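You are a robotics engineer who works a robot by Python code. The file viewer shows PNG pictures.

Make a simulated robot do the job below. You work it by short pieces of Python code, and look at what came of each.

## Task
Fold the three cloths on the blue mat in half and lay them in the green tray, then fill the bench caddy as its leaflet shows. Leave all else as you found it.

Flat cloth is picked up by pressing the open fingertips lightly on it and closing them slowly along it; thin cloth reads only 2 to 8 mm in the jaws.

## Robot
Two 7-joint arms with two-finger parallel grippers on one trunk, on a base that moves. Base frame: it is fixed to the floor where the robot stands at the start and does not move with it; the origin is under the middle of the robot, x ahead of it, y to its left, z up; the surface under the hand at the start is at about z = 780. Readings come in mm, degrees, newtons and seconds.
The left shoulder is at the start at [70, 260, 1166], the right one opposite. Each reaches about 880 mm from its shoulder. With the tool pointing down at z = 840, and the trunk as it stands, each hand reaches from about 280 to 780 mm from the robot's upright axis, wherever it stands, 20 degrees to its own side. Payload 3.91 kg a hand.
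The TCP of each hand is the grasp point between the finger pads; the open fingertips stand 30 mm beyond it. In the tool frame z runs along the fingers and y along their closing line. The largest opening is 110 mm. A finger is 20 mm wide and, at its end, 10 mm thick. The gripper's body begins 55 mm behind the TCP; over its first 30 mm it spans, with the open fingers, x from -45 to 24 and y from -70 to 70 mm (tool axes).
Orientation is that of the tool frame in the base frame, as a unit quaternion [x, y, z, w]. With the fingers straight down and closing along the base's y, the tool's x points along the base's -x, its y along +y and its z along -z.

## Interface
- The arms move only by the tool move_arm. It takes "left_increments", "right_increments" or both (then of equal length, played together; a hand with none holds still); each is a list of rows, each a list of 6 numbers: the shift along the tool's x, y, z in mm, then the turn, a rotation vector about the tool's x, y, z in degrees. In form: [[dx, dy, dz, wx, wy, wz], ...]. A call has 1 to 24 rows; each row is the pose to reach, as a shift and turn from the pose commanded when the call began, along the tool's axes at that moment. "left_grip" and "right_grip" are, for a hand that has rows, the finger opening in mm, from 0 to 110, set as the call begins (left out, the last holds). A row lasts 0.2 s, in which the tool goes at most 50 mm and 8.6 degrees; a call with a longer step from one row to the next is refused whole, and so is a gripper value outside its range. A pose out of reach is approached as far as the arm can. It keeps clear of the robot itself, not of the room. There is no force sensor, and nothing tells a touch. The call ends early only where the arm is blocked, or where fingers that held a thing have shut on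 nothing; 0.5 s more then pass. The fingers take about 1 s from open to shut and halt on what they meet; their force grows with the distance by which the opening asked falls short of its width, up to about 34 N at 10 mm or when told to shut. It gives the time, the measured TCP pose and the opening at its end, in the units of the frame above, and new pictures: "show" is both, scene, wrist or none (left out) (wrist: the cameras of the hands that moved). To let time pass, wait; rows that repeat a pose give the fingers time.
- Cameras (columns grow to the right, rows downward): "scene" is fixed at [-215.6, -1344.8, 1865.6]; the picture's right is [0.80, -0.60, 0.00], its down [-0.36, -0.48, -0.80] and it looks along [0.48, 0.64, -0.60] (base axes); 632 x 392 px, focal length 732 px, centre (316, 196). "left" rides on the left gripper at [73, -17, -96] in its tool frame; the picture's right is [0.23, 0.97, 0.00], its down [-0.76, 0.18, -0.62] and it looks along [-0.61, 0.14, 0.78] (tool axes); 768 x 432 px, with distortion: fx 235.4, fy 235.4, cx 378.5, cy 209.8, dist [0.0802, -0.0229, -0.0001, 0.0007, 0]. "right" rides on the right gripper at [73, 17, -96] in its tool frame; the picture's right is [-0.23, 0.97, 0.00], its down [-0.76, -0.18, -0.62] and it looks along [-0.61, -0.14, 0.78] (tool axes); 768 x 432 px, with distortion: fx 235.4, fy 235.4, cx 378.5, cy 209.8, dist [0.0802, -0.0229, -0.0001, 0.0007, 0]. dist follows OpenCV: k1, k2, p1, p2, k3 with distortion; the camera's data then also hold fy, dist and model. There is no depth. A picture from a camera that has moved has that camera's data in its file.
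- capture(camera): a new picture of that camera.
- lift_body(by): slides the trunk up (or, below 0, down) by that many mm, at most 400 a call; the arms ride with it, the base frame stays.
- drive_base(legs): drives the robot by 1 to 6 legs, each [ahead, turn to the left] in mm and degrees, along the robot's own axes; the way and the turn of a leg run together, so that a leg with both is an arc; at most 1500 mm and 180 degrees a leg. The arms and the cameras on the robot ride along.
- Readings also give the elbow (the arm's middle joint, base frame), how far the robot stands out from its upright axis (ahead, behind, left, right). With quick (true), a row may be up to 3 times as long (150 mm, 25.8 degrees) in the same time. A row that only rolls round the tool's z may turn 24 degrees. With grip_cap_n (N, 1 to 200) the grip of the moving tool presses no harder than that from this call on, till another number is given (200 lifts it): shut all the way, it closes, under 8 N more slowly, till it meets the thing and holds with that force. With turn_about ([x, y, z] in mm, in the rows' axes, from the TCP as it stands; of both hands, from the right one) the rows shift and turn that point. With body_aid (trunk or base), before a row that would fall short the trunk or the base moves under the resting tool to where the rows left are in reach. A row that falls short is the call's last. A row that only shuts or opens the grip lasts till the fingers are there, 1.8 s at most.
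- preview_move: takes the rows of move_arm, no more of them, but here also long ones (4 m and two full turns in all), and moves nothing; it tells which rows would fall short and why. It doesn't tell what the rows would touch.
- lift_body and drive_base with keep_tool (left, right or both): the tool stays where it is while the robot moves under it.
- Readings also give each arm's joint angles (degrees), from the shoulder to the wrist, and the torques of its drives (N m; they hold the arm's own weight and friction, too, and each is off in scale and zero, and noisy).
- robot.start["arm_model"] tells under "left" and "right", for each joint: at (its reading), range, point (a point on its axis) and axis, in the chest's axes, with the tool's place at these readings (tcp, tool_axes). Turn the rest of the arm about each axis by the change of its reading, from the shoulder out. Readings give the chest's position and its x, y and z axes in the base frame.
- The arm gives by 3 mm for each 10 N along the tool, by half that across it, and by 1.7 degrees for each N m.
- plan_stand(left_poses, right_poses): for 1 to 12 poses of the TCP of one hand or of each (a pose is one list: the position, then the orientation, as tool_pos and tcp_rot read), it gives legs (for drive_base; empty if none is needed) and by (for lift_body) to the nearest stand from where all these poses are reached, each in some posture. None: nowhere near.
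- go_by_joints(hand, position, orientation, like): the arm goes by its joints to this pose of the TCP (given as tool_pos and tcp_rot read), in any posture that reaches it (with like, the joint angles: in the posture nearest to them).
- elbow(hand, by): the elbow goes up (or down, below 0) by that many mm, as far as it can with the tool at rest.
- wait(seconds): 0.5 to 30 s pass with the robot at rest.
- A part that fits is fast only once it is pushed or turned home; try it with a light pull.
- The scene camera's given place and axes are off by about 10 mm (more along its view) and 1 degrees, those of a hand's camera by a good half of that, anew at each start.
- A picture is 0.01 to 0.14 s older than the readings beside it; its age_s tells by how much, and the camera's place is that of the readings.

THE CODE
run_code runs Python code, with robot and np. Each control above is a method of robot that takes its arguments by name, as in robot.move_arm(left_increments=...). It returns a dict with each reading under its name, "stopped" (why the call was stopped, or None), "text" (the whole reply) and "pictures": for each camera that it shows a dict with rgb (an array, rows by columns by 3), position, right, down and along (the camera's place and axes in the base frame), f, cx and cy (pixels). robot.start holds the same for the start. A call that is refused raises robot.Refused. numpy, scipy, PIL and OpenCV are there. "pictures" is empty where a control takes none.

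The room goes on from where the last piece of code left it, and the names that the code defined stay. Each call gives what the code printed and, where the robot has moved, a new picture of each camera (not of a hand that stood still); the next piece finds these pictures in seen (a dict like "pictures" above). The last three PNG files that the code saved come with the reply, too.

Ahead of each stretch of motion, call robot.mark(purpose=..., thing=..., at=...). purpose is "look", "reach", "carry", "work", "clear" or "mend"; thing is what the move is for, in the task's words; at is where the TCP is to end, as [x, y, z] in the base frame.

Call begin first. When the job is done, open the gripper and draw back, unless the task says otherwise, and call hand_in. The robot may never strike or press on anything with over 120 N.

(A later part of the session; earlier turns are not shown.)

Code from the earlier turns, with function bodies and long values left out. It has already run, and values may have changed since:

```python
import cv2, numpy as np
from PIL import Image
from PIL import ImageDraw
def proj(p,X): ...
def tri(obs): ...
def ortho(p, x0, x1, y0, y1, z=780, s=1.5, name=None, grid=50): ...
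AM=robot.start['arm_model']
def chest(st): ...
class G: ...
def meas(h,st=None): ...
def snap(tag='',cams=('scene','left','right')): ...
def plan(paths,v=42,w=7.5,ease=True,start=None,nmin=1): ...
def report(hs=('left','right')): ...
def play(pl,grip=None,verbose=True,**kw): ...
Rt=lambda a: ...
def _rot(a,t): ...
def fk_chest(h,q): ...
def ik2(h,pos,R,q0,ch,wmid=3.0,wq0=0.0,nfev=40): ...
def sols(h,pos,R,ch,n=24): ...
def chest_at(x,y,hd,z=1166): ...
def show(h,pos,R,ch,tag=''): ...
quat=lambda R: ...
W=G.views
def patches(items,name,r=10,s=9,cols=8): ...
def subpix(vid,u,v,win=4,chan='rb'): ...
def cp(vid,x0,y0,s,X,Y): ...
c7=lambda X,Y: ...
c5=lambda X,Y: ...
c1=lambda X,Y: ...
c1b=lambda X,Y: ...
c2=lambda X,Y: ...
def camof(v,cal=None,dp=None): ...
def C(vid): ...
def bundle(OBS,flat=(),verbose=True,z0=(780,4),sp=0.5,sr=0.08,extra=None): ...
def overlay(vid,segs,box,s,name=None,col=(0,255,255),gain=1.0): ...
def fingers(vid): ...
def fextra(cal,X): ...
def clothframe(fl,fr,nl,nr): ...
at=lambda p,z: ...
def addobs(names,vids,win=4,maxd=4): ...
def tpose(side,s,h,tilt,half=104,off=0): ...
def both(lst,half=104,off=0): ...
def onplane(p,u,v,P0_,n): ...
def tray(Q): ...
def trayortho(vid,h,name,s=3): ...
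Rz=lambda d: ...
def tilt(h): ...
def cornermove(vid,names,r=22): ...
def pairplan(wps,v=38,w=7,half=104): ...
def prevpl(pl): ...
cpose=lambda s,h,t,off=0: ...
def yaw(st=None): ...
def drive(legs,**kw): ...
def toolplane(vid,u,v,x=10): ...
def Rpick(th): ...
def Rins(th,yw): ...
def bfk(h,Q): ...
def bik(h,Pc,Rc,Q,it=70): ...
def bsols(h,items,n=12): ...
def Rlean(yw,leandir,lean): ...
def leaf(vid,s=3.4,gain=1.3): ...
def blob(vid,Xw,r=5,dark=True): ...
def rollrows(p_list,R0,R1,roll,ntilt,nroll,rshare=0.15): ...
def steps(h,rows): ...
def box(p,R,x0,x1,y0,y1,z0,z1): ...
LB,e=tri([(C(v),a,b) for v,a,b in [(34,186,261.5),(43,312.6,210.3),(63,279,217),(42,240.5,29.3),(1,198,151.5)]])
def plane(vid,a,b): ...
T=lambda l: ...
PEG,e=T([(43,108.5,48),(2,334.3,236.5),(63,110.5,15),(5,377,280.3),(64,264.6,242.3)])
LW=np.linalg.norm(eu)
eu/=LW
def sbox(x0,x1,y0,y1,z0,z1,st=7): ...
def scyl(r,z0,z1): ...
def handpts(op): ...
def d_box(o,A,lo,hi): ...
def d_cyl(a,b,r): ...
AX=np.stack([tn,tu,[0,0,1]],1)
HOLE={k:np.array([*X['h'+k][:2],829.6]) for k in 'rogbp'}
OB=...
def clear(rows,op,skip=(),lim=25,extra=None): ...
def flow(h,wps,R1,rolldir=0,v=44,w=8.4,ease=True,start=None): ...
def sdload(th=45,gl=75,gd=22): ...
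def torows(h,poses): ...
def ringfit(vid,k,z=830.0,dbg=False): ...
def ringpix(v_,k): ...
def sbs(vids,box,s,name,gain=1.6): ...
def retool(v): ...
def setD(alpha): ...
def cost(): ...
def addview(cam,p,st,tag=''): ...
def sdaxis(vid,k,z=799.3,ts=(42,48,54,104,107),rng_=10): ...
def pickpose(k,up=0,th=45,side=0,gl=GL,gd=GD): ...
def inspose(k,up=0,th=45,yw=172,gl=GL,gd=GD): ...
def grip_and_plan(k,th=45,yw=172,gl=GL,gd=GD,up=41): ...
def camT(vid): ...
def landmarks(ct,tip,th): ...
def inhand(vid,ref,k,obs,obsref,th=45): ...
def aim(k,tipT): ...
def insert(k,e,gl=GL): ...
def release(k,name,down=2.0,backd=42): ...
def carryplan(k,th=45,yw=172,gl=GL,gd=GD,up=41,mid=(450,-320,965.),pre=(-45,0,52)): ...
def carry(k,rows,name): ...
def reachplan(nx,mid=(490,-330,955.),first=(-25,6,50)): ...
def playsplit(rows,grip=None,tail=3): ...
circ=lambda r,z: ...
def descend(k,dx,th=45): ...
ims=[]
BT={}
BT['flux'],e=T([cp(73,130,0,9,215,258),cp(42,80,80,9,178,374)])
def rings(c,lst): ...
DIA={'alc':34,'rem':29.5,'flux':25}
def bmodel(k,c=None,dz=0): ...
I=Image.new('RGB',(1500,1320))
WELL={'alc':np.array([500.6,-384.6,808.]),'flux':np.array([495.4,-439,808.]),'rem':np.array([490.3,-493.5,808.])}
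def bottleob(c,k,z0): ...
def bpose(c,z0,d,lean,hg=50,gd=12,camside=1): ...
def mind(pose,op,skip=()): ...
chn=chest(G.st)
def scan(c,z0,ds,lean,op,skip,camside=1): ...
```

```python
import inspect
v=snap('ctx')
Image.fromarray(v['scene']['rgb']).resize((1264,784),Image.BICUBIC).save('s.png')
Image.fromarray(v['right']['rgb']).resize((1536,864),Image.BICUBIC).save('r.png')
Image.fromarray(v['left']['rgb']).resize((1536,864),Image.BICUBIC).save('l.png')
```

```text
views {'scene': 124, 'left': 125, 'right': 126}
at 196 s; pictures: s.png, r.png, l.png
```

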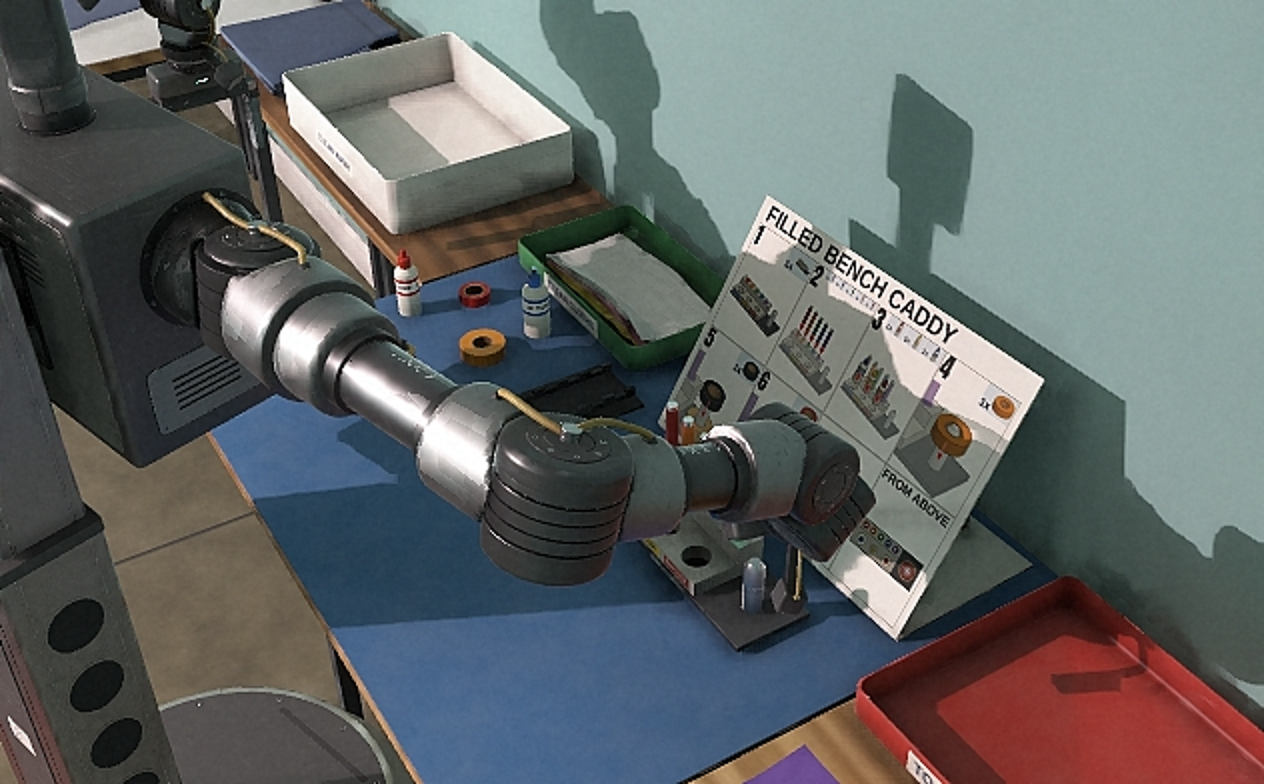

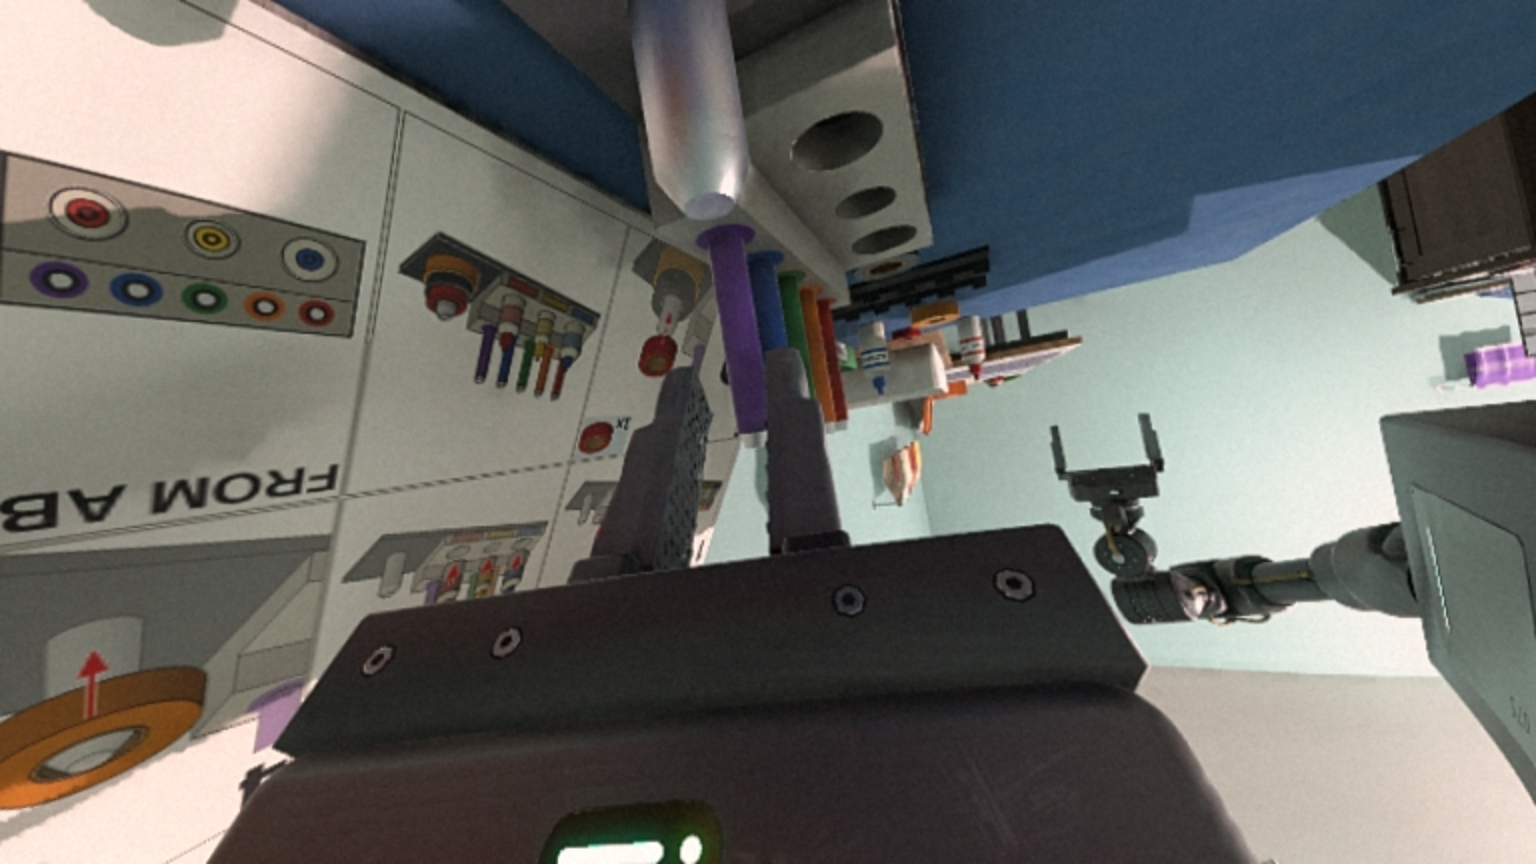

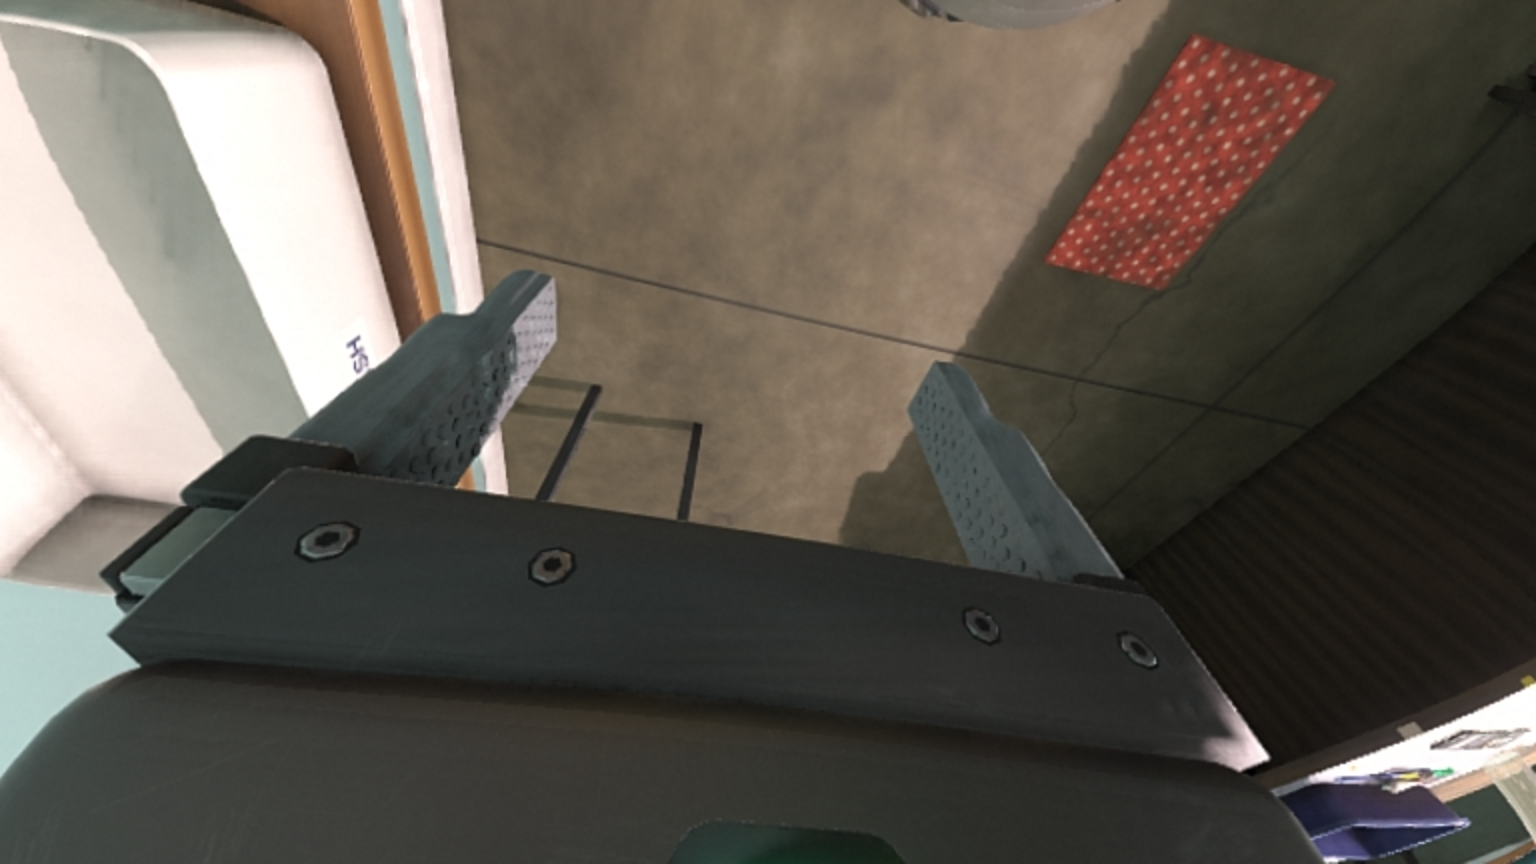

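```python
print(AM['right']['range'])
c0=chest(G.st)
def scan2(name,c,z0,combos,op,skip,dzs=(0,100,160)):
    print(name)
    for d,lean,hg,gd in combos:
        ps=bpose(c,z0,d,lean,hg,gd)
        s=f'  dir {d} lean {lean} hg {hg} gd {gd} {mind(ps,op,skip)}'
        for dz in dzs:
            ch=(c0[0]+[0,0,dz],c0[1])
            Q,m=bsols('right',[(ps[0],ps[1],ch)],24); m=np.where((Q[:,:,0]>30)&(Q[:,:,2]<-40),m,-1)
            s+=f' | {round(m.max())} '+(str(Q[0,m[0].argmax()].round().astype(int).tolist()) if m.max()>0 else '')
        print(s)
scan2('alc well',WELL['alc'],785,[(-5,20,52,15),(-5,35,52,18),(10,20,55,20),(10,35,55,20),(25,20,58,20),(25,30,58,22)],42,('alc',))
scan2('flux pick',BT['flux'],780,[(-15,35,50,20),(-20,35,50,20),(-20,45,50,20),(-25,45,50,20),(-15,45,50,20),(-20,40,52,22)],35,('flux',))
scan2('flux well',WELL['flux'],785,[(-5,45,50,20),(5,45,50,20),(10,40,52,22),(20,40,52,22)],33,('flux',))
```

```text
[[-66.0, 170.0], [-23.0, 147.0], [-147.0, 147.0], [2.0, 144.0], [-84.0, 84.0], [-115.0, 115.0], [-172.0, 172.0]]
alc well
  dir -5 lean 20 hg 52 gd 15 (11, 'caddy lo') | 0 [105, 65, -130, 137, -64, -34, 172] | 20 [55, 67, -86, 124, -62, -45, 152] | 28 [48, 65, -90, 116, -45, -47, 139]
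  dir -5 lean 35 hg 52 gd 18 (13, 'caddy lo') | -1  | 15 [45, 72, -92, 129, -21, -64, 122] | 24 [35, 68, -93, 120, 4, -61, 101]
  dir 10 lean 20 hg 55 gd 20 (10, 'caddy hi') | 8 [101, 72, -121, 136, -63, -30, 149] | 19 [37, 71, -64, 125, -61, -41, 129] | 28 [39, 69, -79, 116, -42, -42, 117]
  dir 10 lean 35 hg 55 gd 20 (11, 'caddy hi') | 3 [88, 82, -117, 141, -43, -49, 129] | 16 [59, 77, -113, 128, -2, -51, 98] | 25 [50, 71, -114, 119, 11, -48, 90]
  dir 25 lean 20 hg 58 gd 20 (8, 'caddy hi') | 10 [100, 77, -118, 134, -59, -24, 126] | 21 [56, 75, -88, 123, -46, -33, 110] | 29 [55, 71, -100, 115, -31, -33, 101]
  dir 25 lean 30 hg 58 gd 22 (11, 'caddy hi') | 7 [92, 85, -115, 137, -46, -32, 114] | 18 [44, 80, -87, 126, -23, -36, 94] | 27 [57, 74, -113, 117, -5, -35, 88]
flux pick
  dir -15 lean 35 hg 50 gd 20 (3, 'leaflet') | 20 [81, 30, -92, 71, -64, -37, 151] | 46 [46, 23, -40, 64, -36, -64, 91] | 47 [57, 24, -75, 51, -36, -44, 116]
  dir -20 lean 35 hg 50 gd 20 (9, 'leaflet') | 15 [78, 28, -86, 67, -69, -41, 153] | 44 [49, 23, -46, 61, -40, -65, 102] | 43 [61, 21, -84, 48, -40, -42, 129]
  dir -20 lean 45 hg 50 gd 20 (9, 'leaflet') | 34 [51, 26, -42, 78, -50, -77, 110] | 51 [55, 28, -70, 67, -32, -62, 117] | 47 [53, 24, -77, 56, -21, -55, 112]
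  dir -25 lean 45 hg 50 gd 20 (8, 'wall') | 34 [51, 24, -42, 75, -50, -81, 113] | 46 [57, 25, -72, 63, -38, -64, 126] | 44 [54, 21, -78, 53, -24, -57, 119]
  dir -15 lean 45 hg 50 gd 20 (3, 'leaflet') | 36 [50, 28, -42, 80, -48, -73, 105] | 50 [43, 27, -52, 71, -15, -64, 84] | 49 [49, 26, -70, 59, -14, -54, 99]
  dir -20 lean 40 hg 52 gd 22 (8, 'leaflet') | 15 [74, 29, -79, 71, -69, -52, 151] | 46 [45, 24, -45, 68, -25, -69, 90] | 46 [56, 23, -78, 54, -32, -51, 121]
flux well
  dir -5 lean 45 hg 50 gd 20 (13, 'caddy lo') | 3 [61, 89, -114, 141, 15, -62, 90] | 18 [39, 76, -112, 126, 46, -55, 72] | 29 [35, 69, -113, 115, 48, -52, 76]
  dir 5 lean 45 hg 50 gd 20 (12, 'caddy hi') | 6 [34, 93, -88, 138, 13, -49, 85] | 20 [46, 79, -118, 124, 38, -44, 74] | 30 [36, 72, -113, 114, 42, -41, 75]
  dir 10 lean 40 hg 52 gd 22 (13, 'caddy hi') | 7 [78, 96, -116, 137, -17, -42, 99] | -1  | 29 [42, 76, -114, 115, 26, -38, 80]
  dir 20 lean 40 hg 52 gd 22 (10, 'caddy hi') | 10 [35, 98, -79, 134, -7, -30, 89] | 22 [52, 86, -114, 122, 13, -30, 77] | -1
at 196 s; pictures: none, as the robot has not moved
```

```python
scan2('alc pick',BT['alc'],780,[(20,35,52,18),(35,35,52,18),(35,30,52,18)],48,('alc',),dzs=(90,120))
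scan2('rem pick',BT['rem'],780,[(35,35,52,18),(50,35,52,18),(50,30,52,18)],44,('rem',),dzs=(90,120))
scan2('rem well',WELL['rem'],785,[(-5,35,52,18),(10,35,54,20),(20,35,54,20)],37,('rem',),dzs=(90,120))
scan2('red',(578,92),780,[(45,10,12,22),(45,20,12,22),(45,30,12,22),(65,20,12,22)],55,('red','rem','alc','mat'),dzs=(90,120))
scan2('org',(523,-20),780,[(45,0,12,22),(45,10,12,22),(45,20,12,22)],70,('org','rem','alc','mat'),dzs=(90,120))
scan2('blk',(519,-294),780,[(0,0,12,22),(45,0,12,22),(85,0,12,22),(0,15,12,22),(-95,0,12,22),(-50,10,12,22)],60,('blk','mat'),dzs=(90,120))
scan2('peg',PEG,785,[(85,0,12,22),(85,10,12,22),(85,20,12,22),(60,20,12,22),(45,20,12,22),(20,20,12,22)],66,('peg','mat'),dzs=(90,120))
```

```text
alc pick
  dir 20 lean 35 hg 52 gd 18 (26, 'tray') | 28 [32, 12, -42, 96, -56, -77, 92] | 37 [30, 14, -49, 94, -35, -74, 78]
  dir 35 lean 35 hg 52 gd 18 (21, 'tray') | 41 [73, 22, -106, 99, -41, -44, 126] | 43 [68, 22, -104, 95, -36, -45, 119]
  dir 35 lean 30 hg 52 gd 18 (20, 'tray') | 37 [76, 19, -107, 96, -47, -38, 132] | 33 [76, 17, -114, 93, -39, -36, 131]
rem pick
  dir 35 lean 35 hg 52 gd 18 (36, 'mat') | 23 [39, 0, -63, 92, -59, -76, 104] | 25 [37, 2, -68, 91, -37, -74, 86]
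  dir 50 lean 35 hg 52 gd 18 (36, 'mat') | 25 [34, 2, -54, 94, -55, -69, 78] | 27 [35, 4, -62, 91, -43, -65, 72]
  dir 50 lean 30 hg 52 gd 18 (37, 'mat') | 24 [68, 1, -98, 91, -56, -43, 127] | 26 [51, 3, -78, 87, -58, -55, 104]
rem well
  dir -5 lean 35 hg 52 gd 18 (13, 'caddy lo') | 20 [48, 88, -102, 124, -2, -45, 105] | 24 [53, 84, -114, 120, 6, -45, 102]
  dir 10 lean 35 hg 54 gd 20 (11, 'caddy hi') | 22 [64, 91, -119, 122, 0, -31, 90] | 27 [53, 87, -114, 117, 7, -30, 89]
  dir 20 lean 35 hg 54 gd 20 (9, 'caddy hi') | 25 [40, 92, -94, 119, 0, -21, 83] | 29 [55, 89, -114, 115, 5, -21, 81]
red
  dir 45 lean 10 hg 12 gd 22 (54, 'tray') | 16 [74, -7, -103, 57, -63, -13, 120] | 15 [66, -8, -91, 49, -65, -23, 107]
  dir 45 lean 20 hg 12 gd 22 (54, 'tray') | 23 [65, 1, -90, 69, -61, -32, 113] | 23 [54, 0, -73, 64, -60, -44, 95]
  dir 45 lean 30 hg 12 gd 22 (43, 'org') | 30 [61, 7, -90, 80, -48, -41, 108] | 29 [58, 6, -91, 76, -43, -41, 102]
  dir 65 lean 20 hg 12 gd 22 (50, 'tray') | 24 [75, 1, -107, 71, -49, -14, 102] | 23 [54, 1, -70, 61, -61, -37, 72]
org
  dir 45 lean 0 hg 12 gd 22 (65, 'rack') | 24 [83, 3, -119, 84, -60, -4, 138] | 25 [78, 2, -119, 79, -59, -6, 135]
  dir 45 lean 10 hg 12 gd 22 (62, 'rack') | 28 [81, 8, -117, 94, -56, -19, 139] | 30 [76, 8, -116, 89, -54, -20, 135]
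  dir 45 lean 20 hg 12 gd 22 (59, 'rack') | 32 [77, 14, -115, 101, -50, -32, 136] | 35 [71, 15, -112, 96, -49, -34, 129]
blk
  dir 0 lean 0 hg 12 gd 22 (15, 'caddy lo') | 13 [75, 46, -108, 107, -65, -18, 159] | 17 [70, 45, -106, 103, -63, -20, 155]
  dir 45 lean 0 hg 12 gd 22 (23, 'in r') | 26 [82, 44, -119, 108, -58, -16, 116] | 28 [77, 43, -117, 103, -56, -17, 113]
  dir 85 lean 0 hg 12 gd 22 (30, 'in r') | 26 [81, 44, -119, 108, -58, -16, 76] | 28 [77, 43, -118, 103, -56, -17, 73]
  dir 0 lean 15 hg 12 gd 22 (14, 'caddy lo') | 11 [65, 50, -99, 116, -66, -41, 161] | 18 [58, 50, -94, 112, -62, -43, 154]
  dir -95 lean 0 hg 12 gd 22 (33, 'in r') | 26 [82, 44, -119, 108, -58, -16, -104] | 28 [77, 43, -117, 103, -56, -17, -107]
  dir -50 lean 10 hg 12 gd 22 (24, 'caddy lo') | 21 [83, 38, -124, 111, -63, -25, -137] | 23 [78, 37, -122, 106, -61, -27, -141]
peg
  dir 85 lean 0 hg 12 gd 22 (18, 'in p') | 31 [78, 77, -115, 92, -53, -4, 30] | 34 [71, 75, -113, 88, -49, -4, 29]
  dir 85 lean 10 hg 12 gd 22 (32, 'in p') | 33 [76, 80, -114, 87, -48, 8, 24] | 39 [65, 77, -106, 83, -45, 8, 23]
  dir 85 lean 20 hg 12 gd 22 (35, 'caddy hi') | 33 [73, 80, -114, 81, -42, 22, 20] | 41 [55, 78, -97, 76, -43, 21, 17]
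  dir 60 lean 20 hg 12 gd 22 (19, 'caddy lo') | 43 [62, 85, -104, 89, -34, 13, 46] | 52 [44, 82, -88, 85, -32, 13, 44]
  dir 45 lean 20 hg 12 gd 22 (11, 'caddy lo') | 33 [70, 87, -114, 94, -28, 6, 62] | 53 [47, 84, -94, 90, -25, 6, 61]
  dir 20 lean 20 hg 12 gd 22 (4, 'caddy lo') | 33 [68, 88, -114, 101, -24, -8, 87] | 47 [46, 85, -96, 97, -21, -8, 86]
at 196 s; pictures: none, as the robot has not moved
```

```python
p,R=G.cmd['right']
print(clear([(p+[0,0,z],R) for z in range(0,121,20)],22))
pg,Rg=bpose(BT['alc'],780,30,35,52,18)
pre=pg-55*Rg[:,2]
start=(p+[0,0,120],R)
rows=flow('right',[((535,-300,1000),0.5),(pre-45*Rg[:,2]+[0,-25,0],0.95),(pre,1,30)],Rg,start=start)
print(len(rows),clear(rows,52,lim=40))
```

```text
fing/in p 13.9@0
14 fing/alc 22.3@13
at 196 s; pictures: none, as the robot has not moved
```

```python
robot.mark(purpose='clear',thing='purple screwdriver',at=[float(x) for x in p+[0,0,120]])
old=dict(G.cmd); cz=G.st['chest position'][2]
G.st=robot.lift_body(by=120); dz=G.st['chest position'][2]-cz
for h in old: G.cmd[h]=(old[h][0]+[0,0,dz],old[h][1])
report()
rows=flow('right',[((535,-300,1000),0.5),(pre-45*Rg[:,2]+[0,-25,0],0.95),(pre,1,30)],Rg)
print(steps('right',rows),clear(rows,52,lim=40))
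if prevpl({'right':rows}):
    robot.mark(purpose='reach',thing='alcohol bottle',at=[float(x) for x in pg])
    play({'right':rows},grip={'right':52})
    v=snap('pre alc',('scene','right')); vid=v['right']['id']
    overlay(vid,bmodel('alc')+fingers(vid),(250,60,550,300),4,'o.png')
    Image.fromarray(v['scene']['rgb']).resize((1264,784),Image.BICUBIC).save('s.png')
```

```text
left pos [ 349.1  330.7 1118.4] err [-0.9  0.7 -1.6] rerr 0.3 open 109.7 q [126.1, 51.3, -117.8, 137.4, -74.9, 15.4, -113.2] tq [12.59, -6.0, 6.1, -0.95, -0.15, 0.09, 0.11]
right pos [ 518.9 -552.5 1026. ] err [-1.26  0.43 -1.5 ] rerr 0.3 open 21.9 q [82.5, 97.2, -100.7, 91.1, -44.3, 44.2, 37.0] tq [5.96, 2.79, 7.81, 0.09, 0.83, 0.79, 0.08]
t 197.8 chest [35.4, -61.5, 1292.7] base [37.1, -64.5, 11.1] stopped None
[(28, 2.3), (43, 3.6), (43, 3.6), (43, 3.6), (43, 3.6), (43, 3.7), (43, 3.5), (43, 3.3), (43, 3.2), (43, 3.4), (43, 3.8), (38, 3.2), (30, 1.1), (16, 0.6)] fing/alc 22.3@13
14 rows: every row is in reach
right pos [571.7 -41.1 891.7] err [ 1.83  0.54 -0.1 ] rerr 0.5 open 51.9 q [78.1, 19.9, -111.4, 106.5, -48.2, -49.2, 145.0] tq [19.8, -0.27, 6.59, 1.78, 0.77, -0.37, -0.07]
t 201.2 chest [34.8, -61.3, 1292.8] base [37.1, -64.5, 11.1] stopped None
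views {'scene': 127, 'right': 128}
at 201 s; pictures: scene, right, left, o.png, s.png
```

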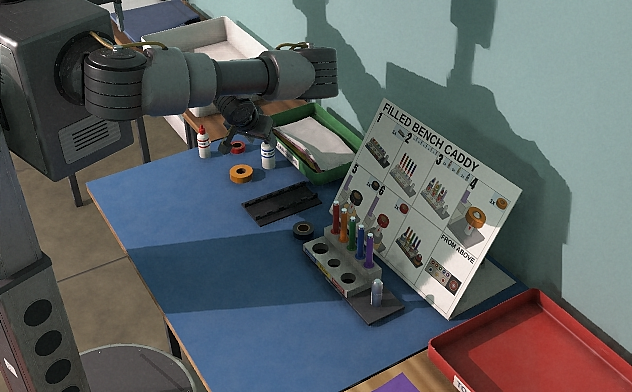

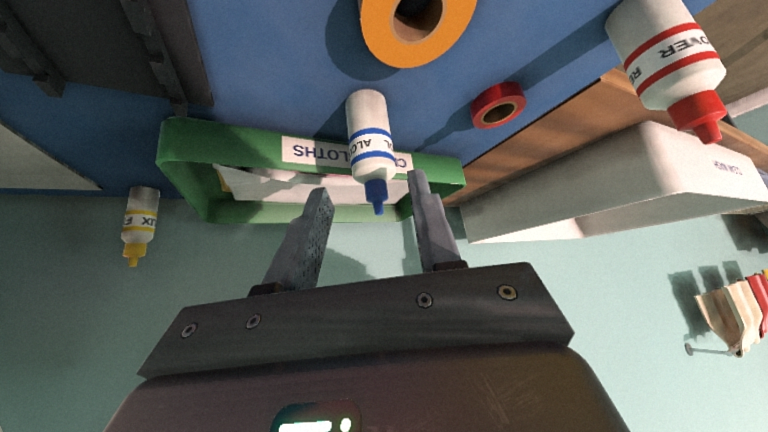

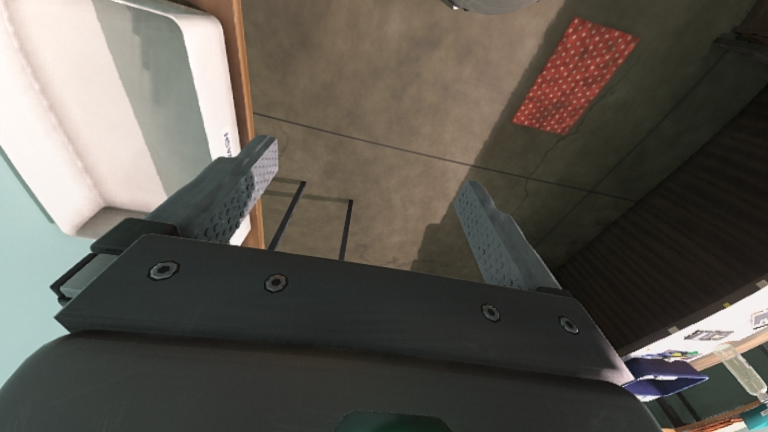

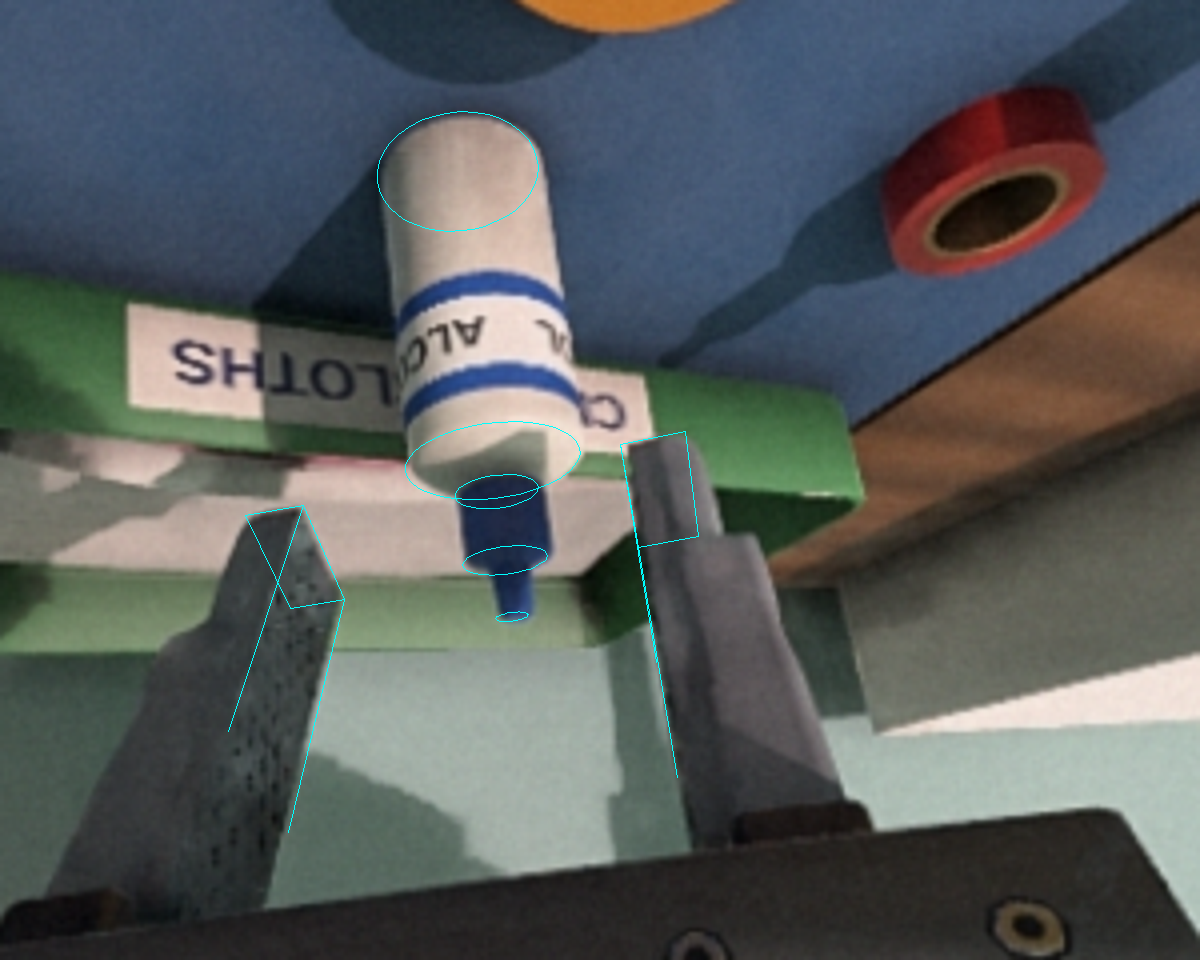

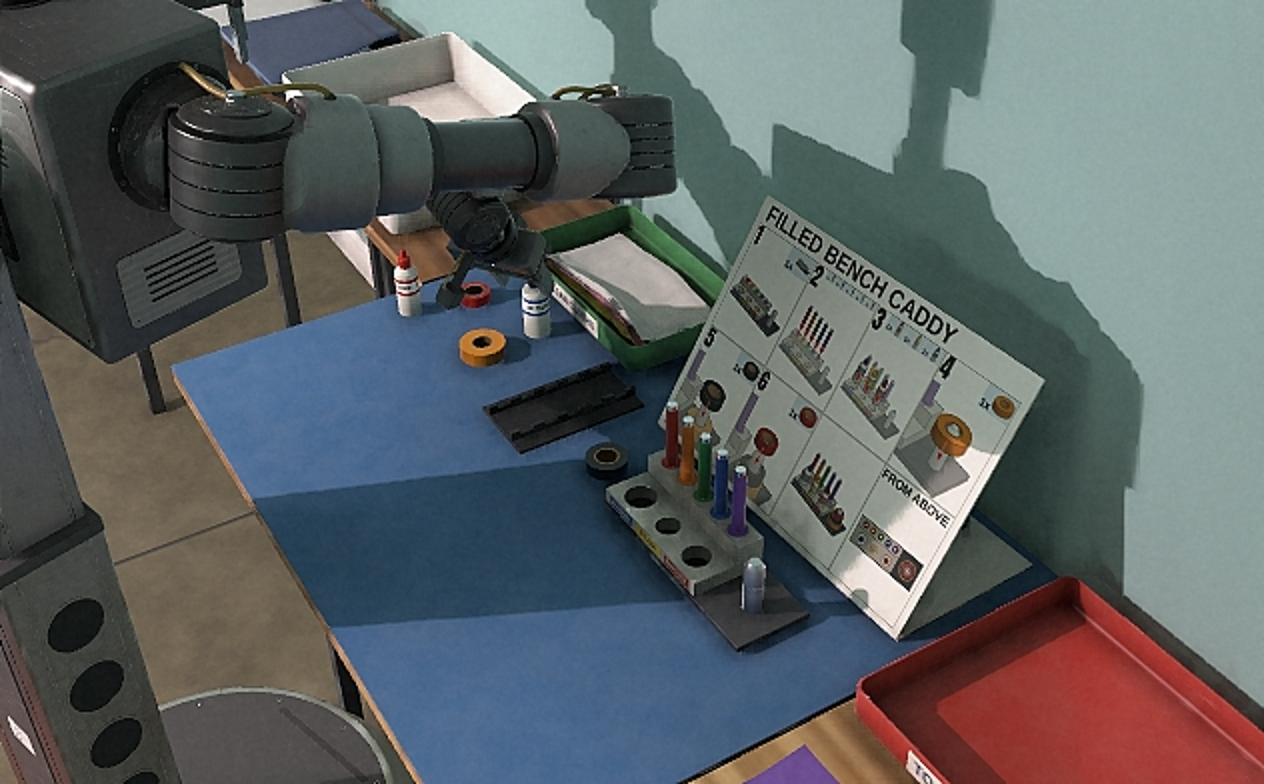

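```python
TP={'org':dict(c=np.array([523.,-20]),D=57,h=19,d=24),'blk':dict(c=np.array([519.,-294]),D=47,h=16,d=24),'red':dict(c=np.array([578.,92]),D=40,h=17,d=24)}
def tmodel(k,c=None,z0=780):
    t=TP[k]; c=t['c'] if c is None else c
    return rings(c,[(t['D']/2,z0),(t['D']/2,z0+t['h']),(t['d']/2,z0+t['h'])])
a=overlay(128,bmodel('flux'),(100,170,190,280),7)
b=overlay(128,bmodel('rem'),(590,0,750,155),5)
I=Image.new('RGB',(a.width+b.width,max(a.height,b.height))); I.paste(a,(0,0)); I.paste(b,(a.width,0)); I.save('a.png')
overlay(128,tmodel('org')+tmodel('red'),(340,0,540,140),7,'b.png')
```

```text
at 201 s; pictures: a.png, b.png
```

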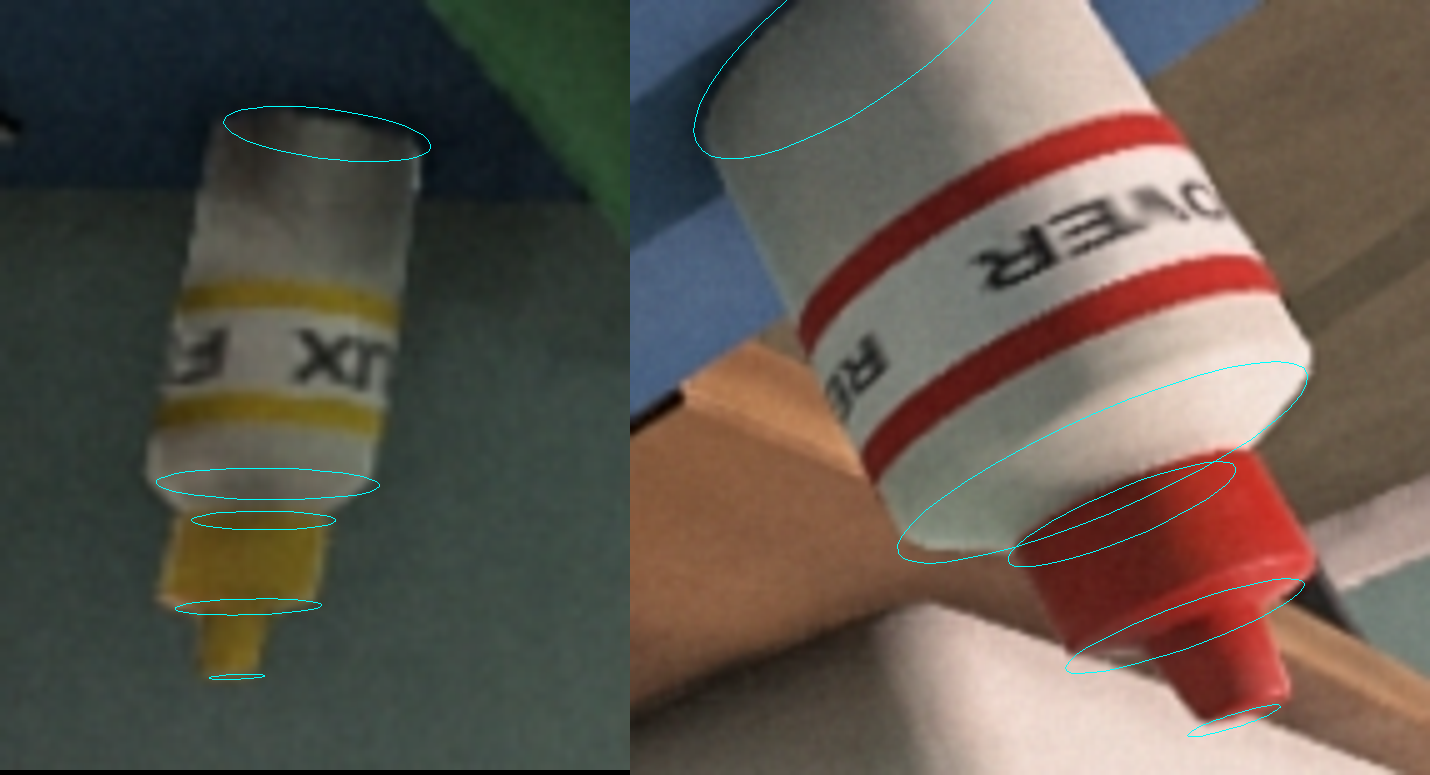

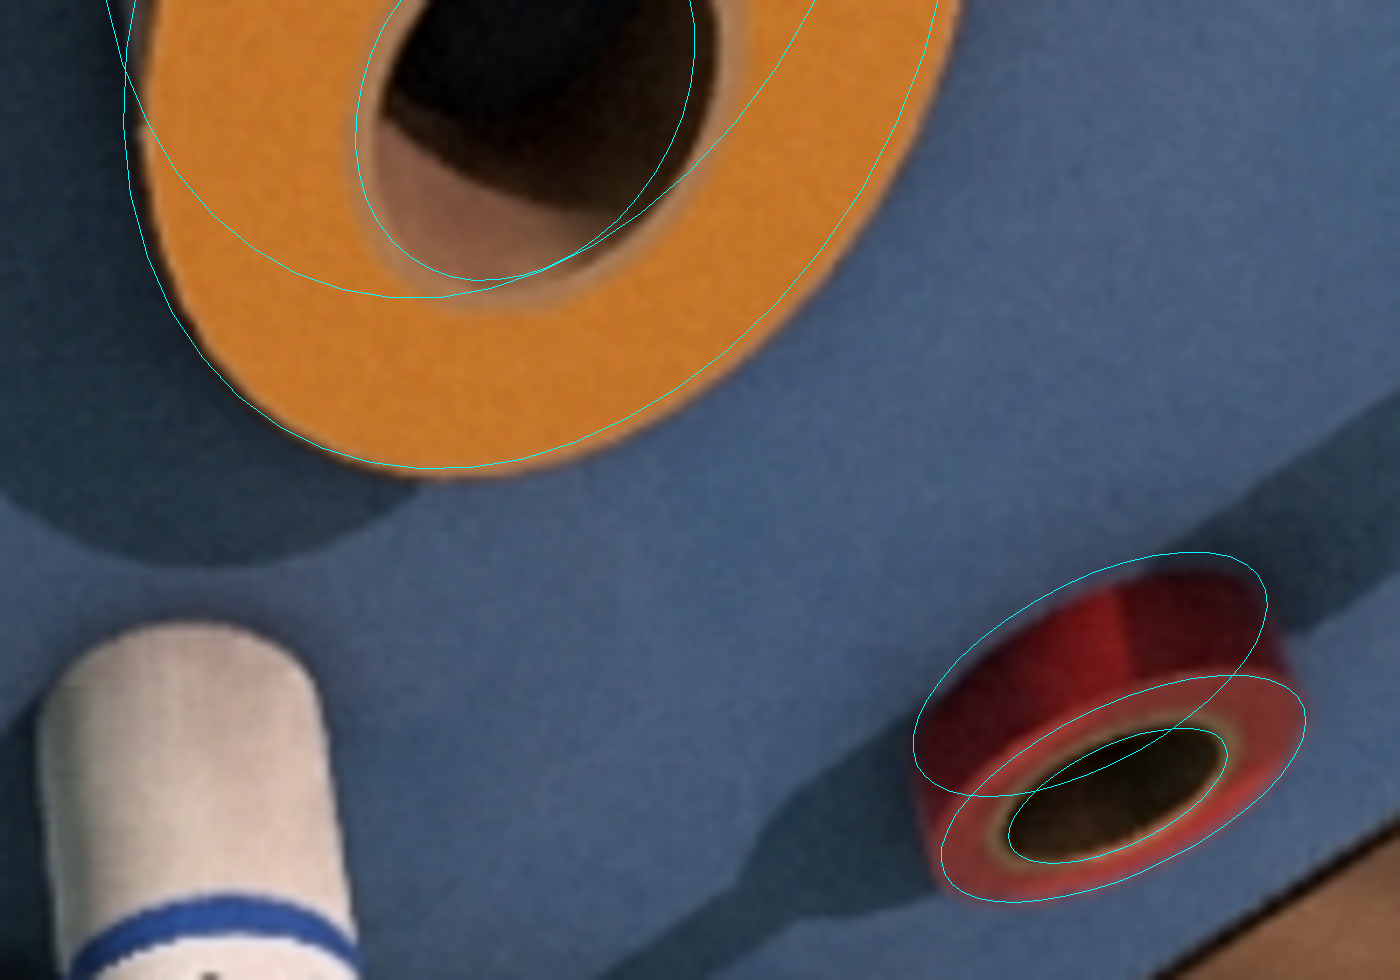

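```python
BT['alc'][:2]+=[-0.25,0.43]
pg,Rg=bpose(BT['alc'],780,30,35,52,18)
rows=plan({'right':[(pg,Rg)]},v=25)['right']
print(steps('right',rows),clear(rows,52,lim=30))
play({'right':rows})
p,R=meas('right'); lat=(at(BT['alc'],832)-p)@R[:,1]; print('lateral offset',lat)
if abs(lat)<1.5:
    play({'right':[G.cmd['right']]},grip={'right':0},grip_cap_n=13)
    v=snap('grip alc',('right',)); vid=v['right']['id']
    overlay(vid,bmodel('alc')+fingers(vid),(250,60,500,320),4,'o.png')
```

```text
[(10, 0.0), (18, 0.0), (18, 0.0), (8, 0.0)] fing/alc 8.5@3, fing/tray 21.1@3, body/alc 26.5@3
right pos [598.9 -24.3 847.4] err [1.96 1.14 0.66] rerr 0.5 open 51.9 q [74.3, 17.2, -114.0, 94.8, -36.6, -45.3, 133.8] tq [20.98, -0.7, 6.92, 2.19, 0.83, -0.32, 0.06]
t 202.6 chest [35.0, -61.3, 1292.8] base [37.1, -64.5, 11.1] stopped None
lateral offset 0.07359961934837167
right pos [598.7 -24.8 847. ] err [1.76 0.64 0.26] rerr 0.5 open 32.8 q [74.3, 17.3, -114.0, 94.8, -36.6, -45.3, 133.8] tq [19.96, -1.38, 6.89, 1.28, 0.82, -0.19, 0.08]
t 204.1 chest [34.9, -61.3, 1292.8] base [37.1, -64.5, 11.1] stopped None
views {'right': 129}
at 204 s; pictures: scene, right, o.png
```

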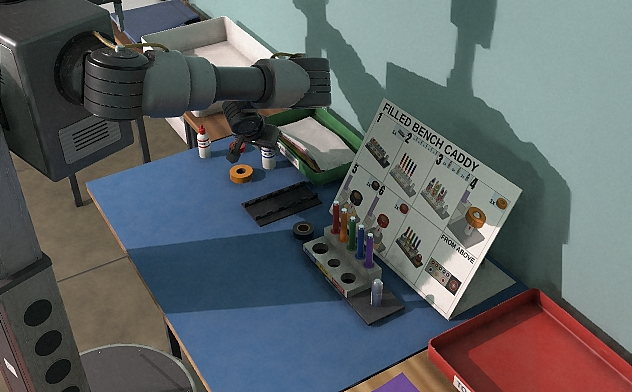

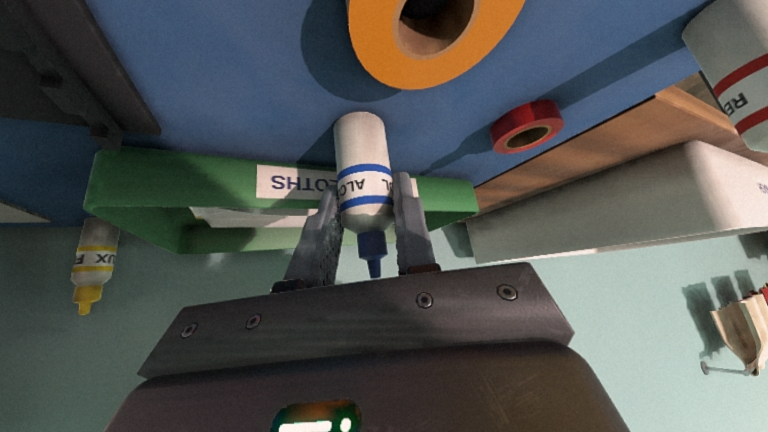

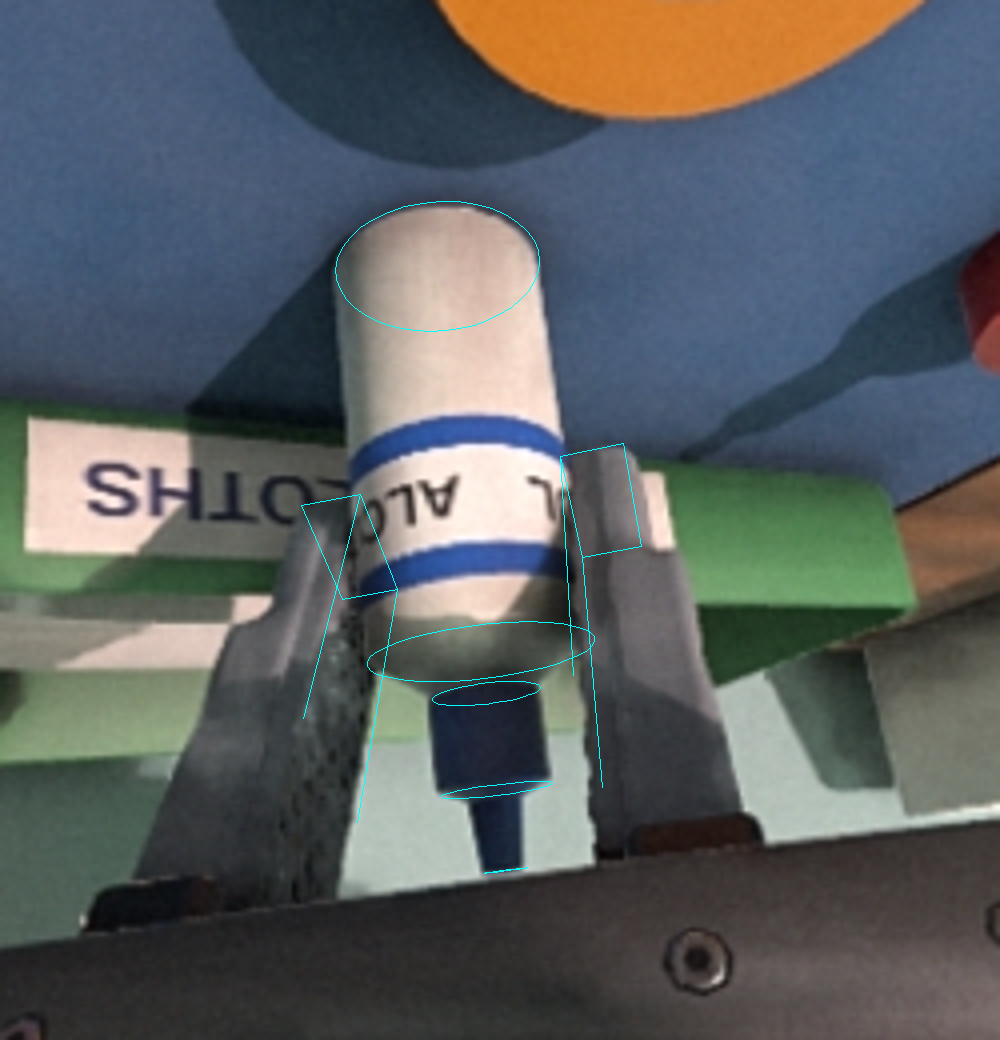

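```python
def viewsof(P,maxd=420,n=12):
    out=[]
    for i,v in W.items():
        try: p=C(i)
        except Exception: continue
        d=np.array(P)-p['position']; L=np.linalg.norm(d)
        if L>maxd or d@p['along']<0.45*L: continue
        uv=proj(p,np.array([P],float))[0]
        if 20<uv[0]<748 and 20<uv[1]<300: out.append((round(L),i,round(np.degrees(np.arctan2(d[1],d[0]))),round(np.degrees(np.arcsin(-d[2]/L))),uv.round().astype(int).tolist()))
    return sorted(out)[:n]
for o in viewsof(at(BT['alc'],850),n=25): print(o)
print()
for o in viewsof(WELL['alc'],n=25): print(o)
```

```text
Traceback (most recent call last):
  File "code101", line 11, in <module>
    for o in viewsof(at(BT['alc'],850),n=25): print(o)
             ~~~~~~~^^^^^^^^^^^^^^^^^^^^^^^^
  File "code101", line 3, in viewsof
    for i,v in W.items():
               ^^^^^^^
AttributeError: 'list' object has no attribute 'items'
at 204 s; pictures: none, as the robot has not moved
```

```python
def viewsof(P,maxd=420,n=12):
    out=[]
    for i,v in enumerate(W):
        try: p=C(i)
        except Exception: continue
        d=np.array(P)-p['position']; L=np.linalg.norm(d)
        if L>maxd or d@p['along']<0.45*L: continue
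        uv=proj(p,np.array([P],float))[0]
        if 20<uv[0]<748 and 20<uv[1]<300: out.append((round(L),i,round(np.degrees(np.arctan2(d[1],d[0]))),round(np.degrees(np.arcsin(-d[2]/L))),uv.round().astype(int).tolist()))
    return sorted(out)[:n]
for o in viewsof(at(BT['alc'],850),n=25): print(o)
print()
for o in viewsof(WELL['alc'],n=25): print(o)
```

```text
(140, 129, 19, 12, [371, 229])
(184, 128, 21, 24, [374, 180])
(267, 31, 83, 48, [459, 215])
(268, 73, 83, 49, [459, 214])
(269, 52, 83, 49, [460, 214])
(360, 1, 4, 52, [355, 204])
(375, 7, 24, 29, [163, 261])
(384, 33, 35, 25, [51, 248])
(396, 42, 39, 48, [326, 210])
(400, 22, 23, 36, [189, 223])

(151, 83, 84, 26, [428, 114])
(162, 80, 84, 36, [421, 54])
(165, 82, 84, 35, [419, 67])
(167, 81, 84, 37, [418, 53])
(179, 103, 70, 11, [458, 86])
(186, 94, 84, 29, [428, 102])
(187, 102, 69, 19, [452, 35])
(196, 85, 82, 30, [418, 97])
(201, 93, 84, 36, [421, 64])
(207, 92, 84, 38, [417, 48])
(217, 105, 67, 13, [444, 78])
(225, 96, 83, 31, [420, 90])
(239, 112, 82, 22, [441, 132])
(251, 111, 82, 27, [436, 103])
(256, 110, 81, 30, [432, 91])
(264, 121, 81, 16, [450, 131])
(273, 120, 81, 22, [445, 105])
(274, 37, 11, 22, [48, 269])
(274, 40, 11, 22, [46, 268])
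(277, 114, 81, 25, [433, 119])
(278, 119, 80, 25, [441, 91])
(302, 123, 79, 19, [442, 121])
(302, 126, 79, 19, [442, 121])
(328, 34, 12, 39, [162, 187])
(332, 2, 24, 51, [479, 188])
at 204 s; pictures: none, as the robot has not moved
```

```python
def ovat(vid,segs,P,half,s,gain=1.0):
    uv=proj(C(vid),np.array([P],float))[0]; hx,hy=half if np.ndim(half) else (half,half)
    b=(int(uv[0]-hx),int(uv[1]-hy),int(uv[0]+hx),int(uv[1]+hy))
    I=overlay(vid,segs,b,s,gain=gain); ImageDraw.Draw(I).text((3,3),f'{vid} {b[0]},{b[1]} x{s}',fill=(255,255,0)); return I
def grid(ims,name,nc=3):
    w=max(i.width for i in ims); h=max(i.height for i in ims); nr=int(np.ceil(len(ims)/nc))
    I=Image.new('RGB',(w*min(nc,len(ims)),h*nr))
    for k,i in enumerate(ims): I.paste(i,((k%nc)*w,(k//nc)*h))
    I.save(name)
WD={'alc':36.5,'flux':27.5,'rem':32}
wm=lambda: sum([rings(WELL[k],[(WD[k]/2,808)]) for k in WELL],[])
grid([ovat(v,bmodel('alc'),at(BT['alc'],830),(28,45),9) for v in (31,73,52)],'a.png')
grid([ovat(v,wm(),WELL['alc'],(40,30),9,1.4) for v in (83,80,94,93)],'b.png',2)
```

```text
at 204 s; pictures: a.png, b.png
```

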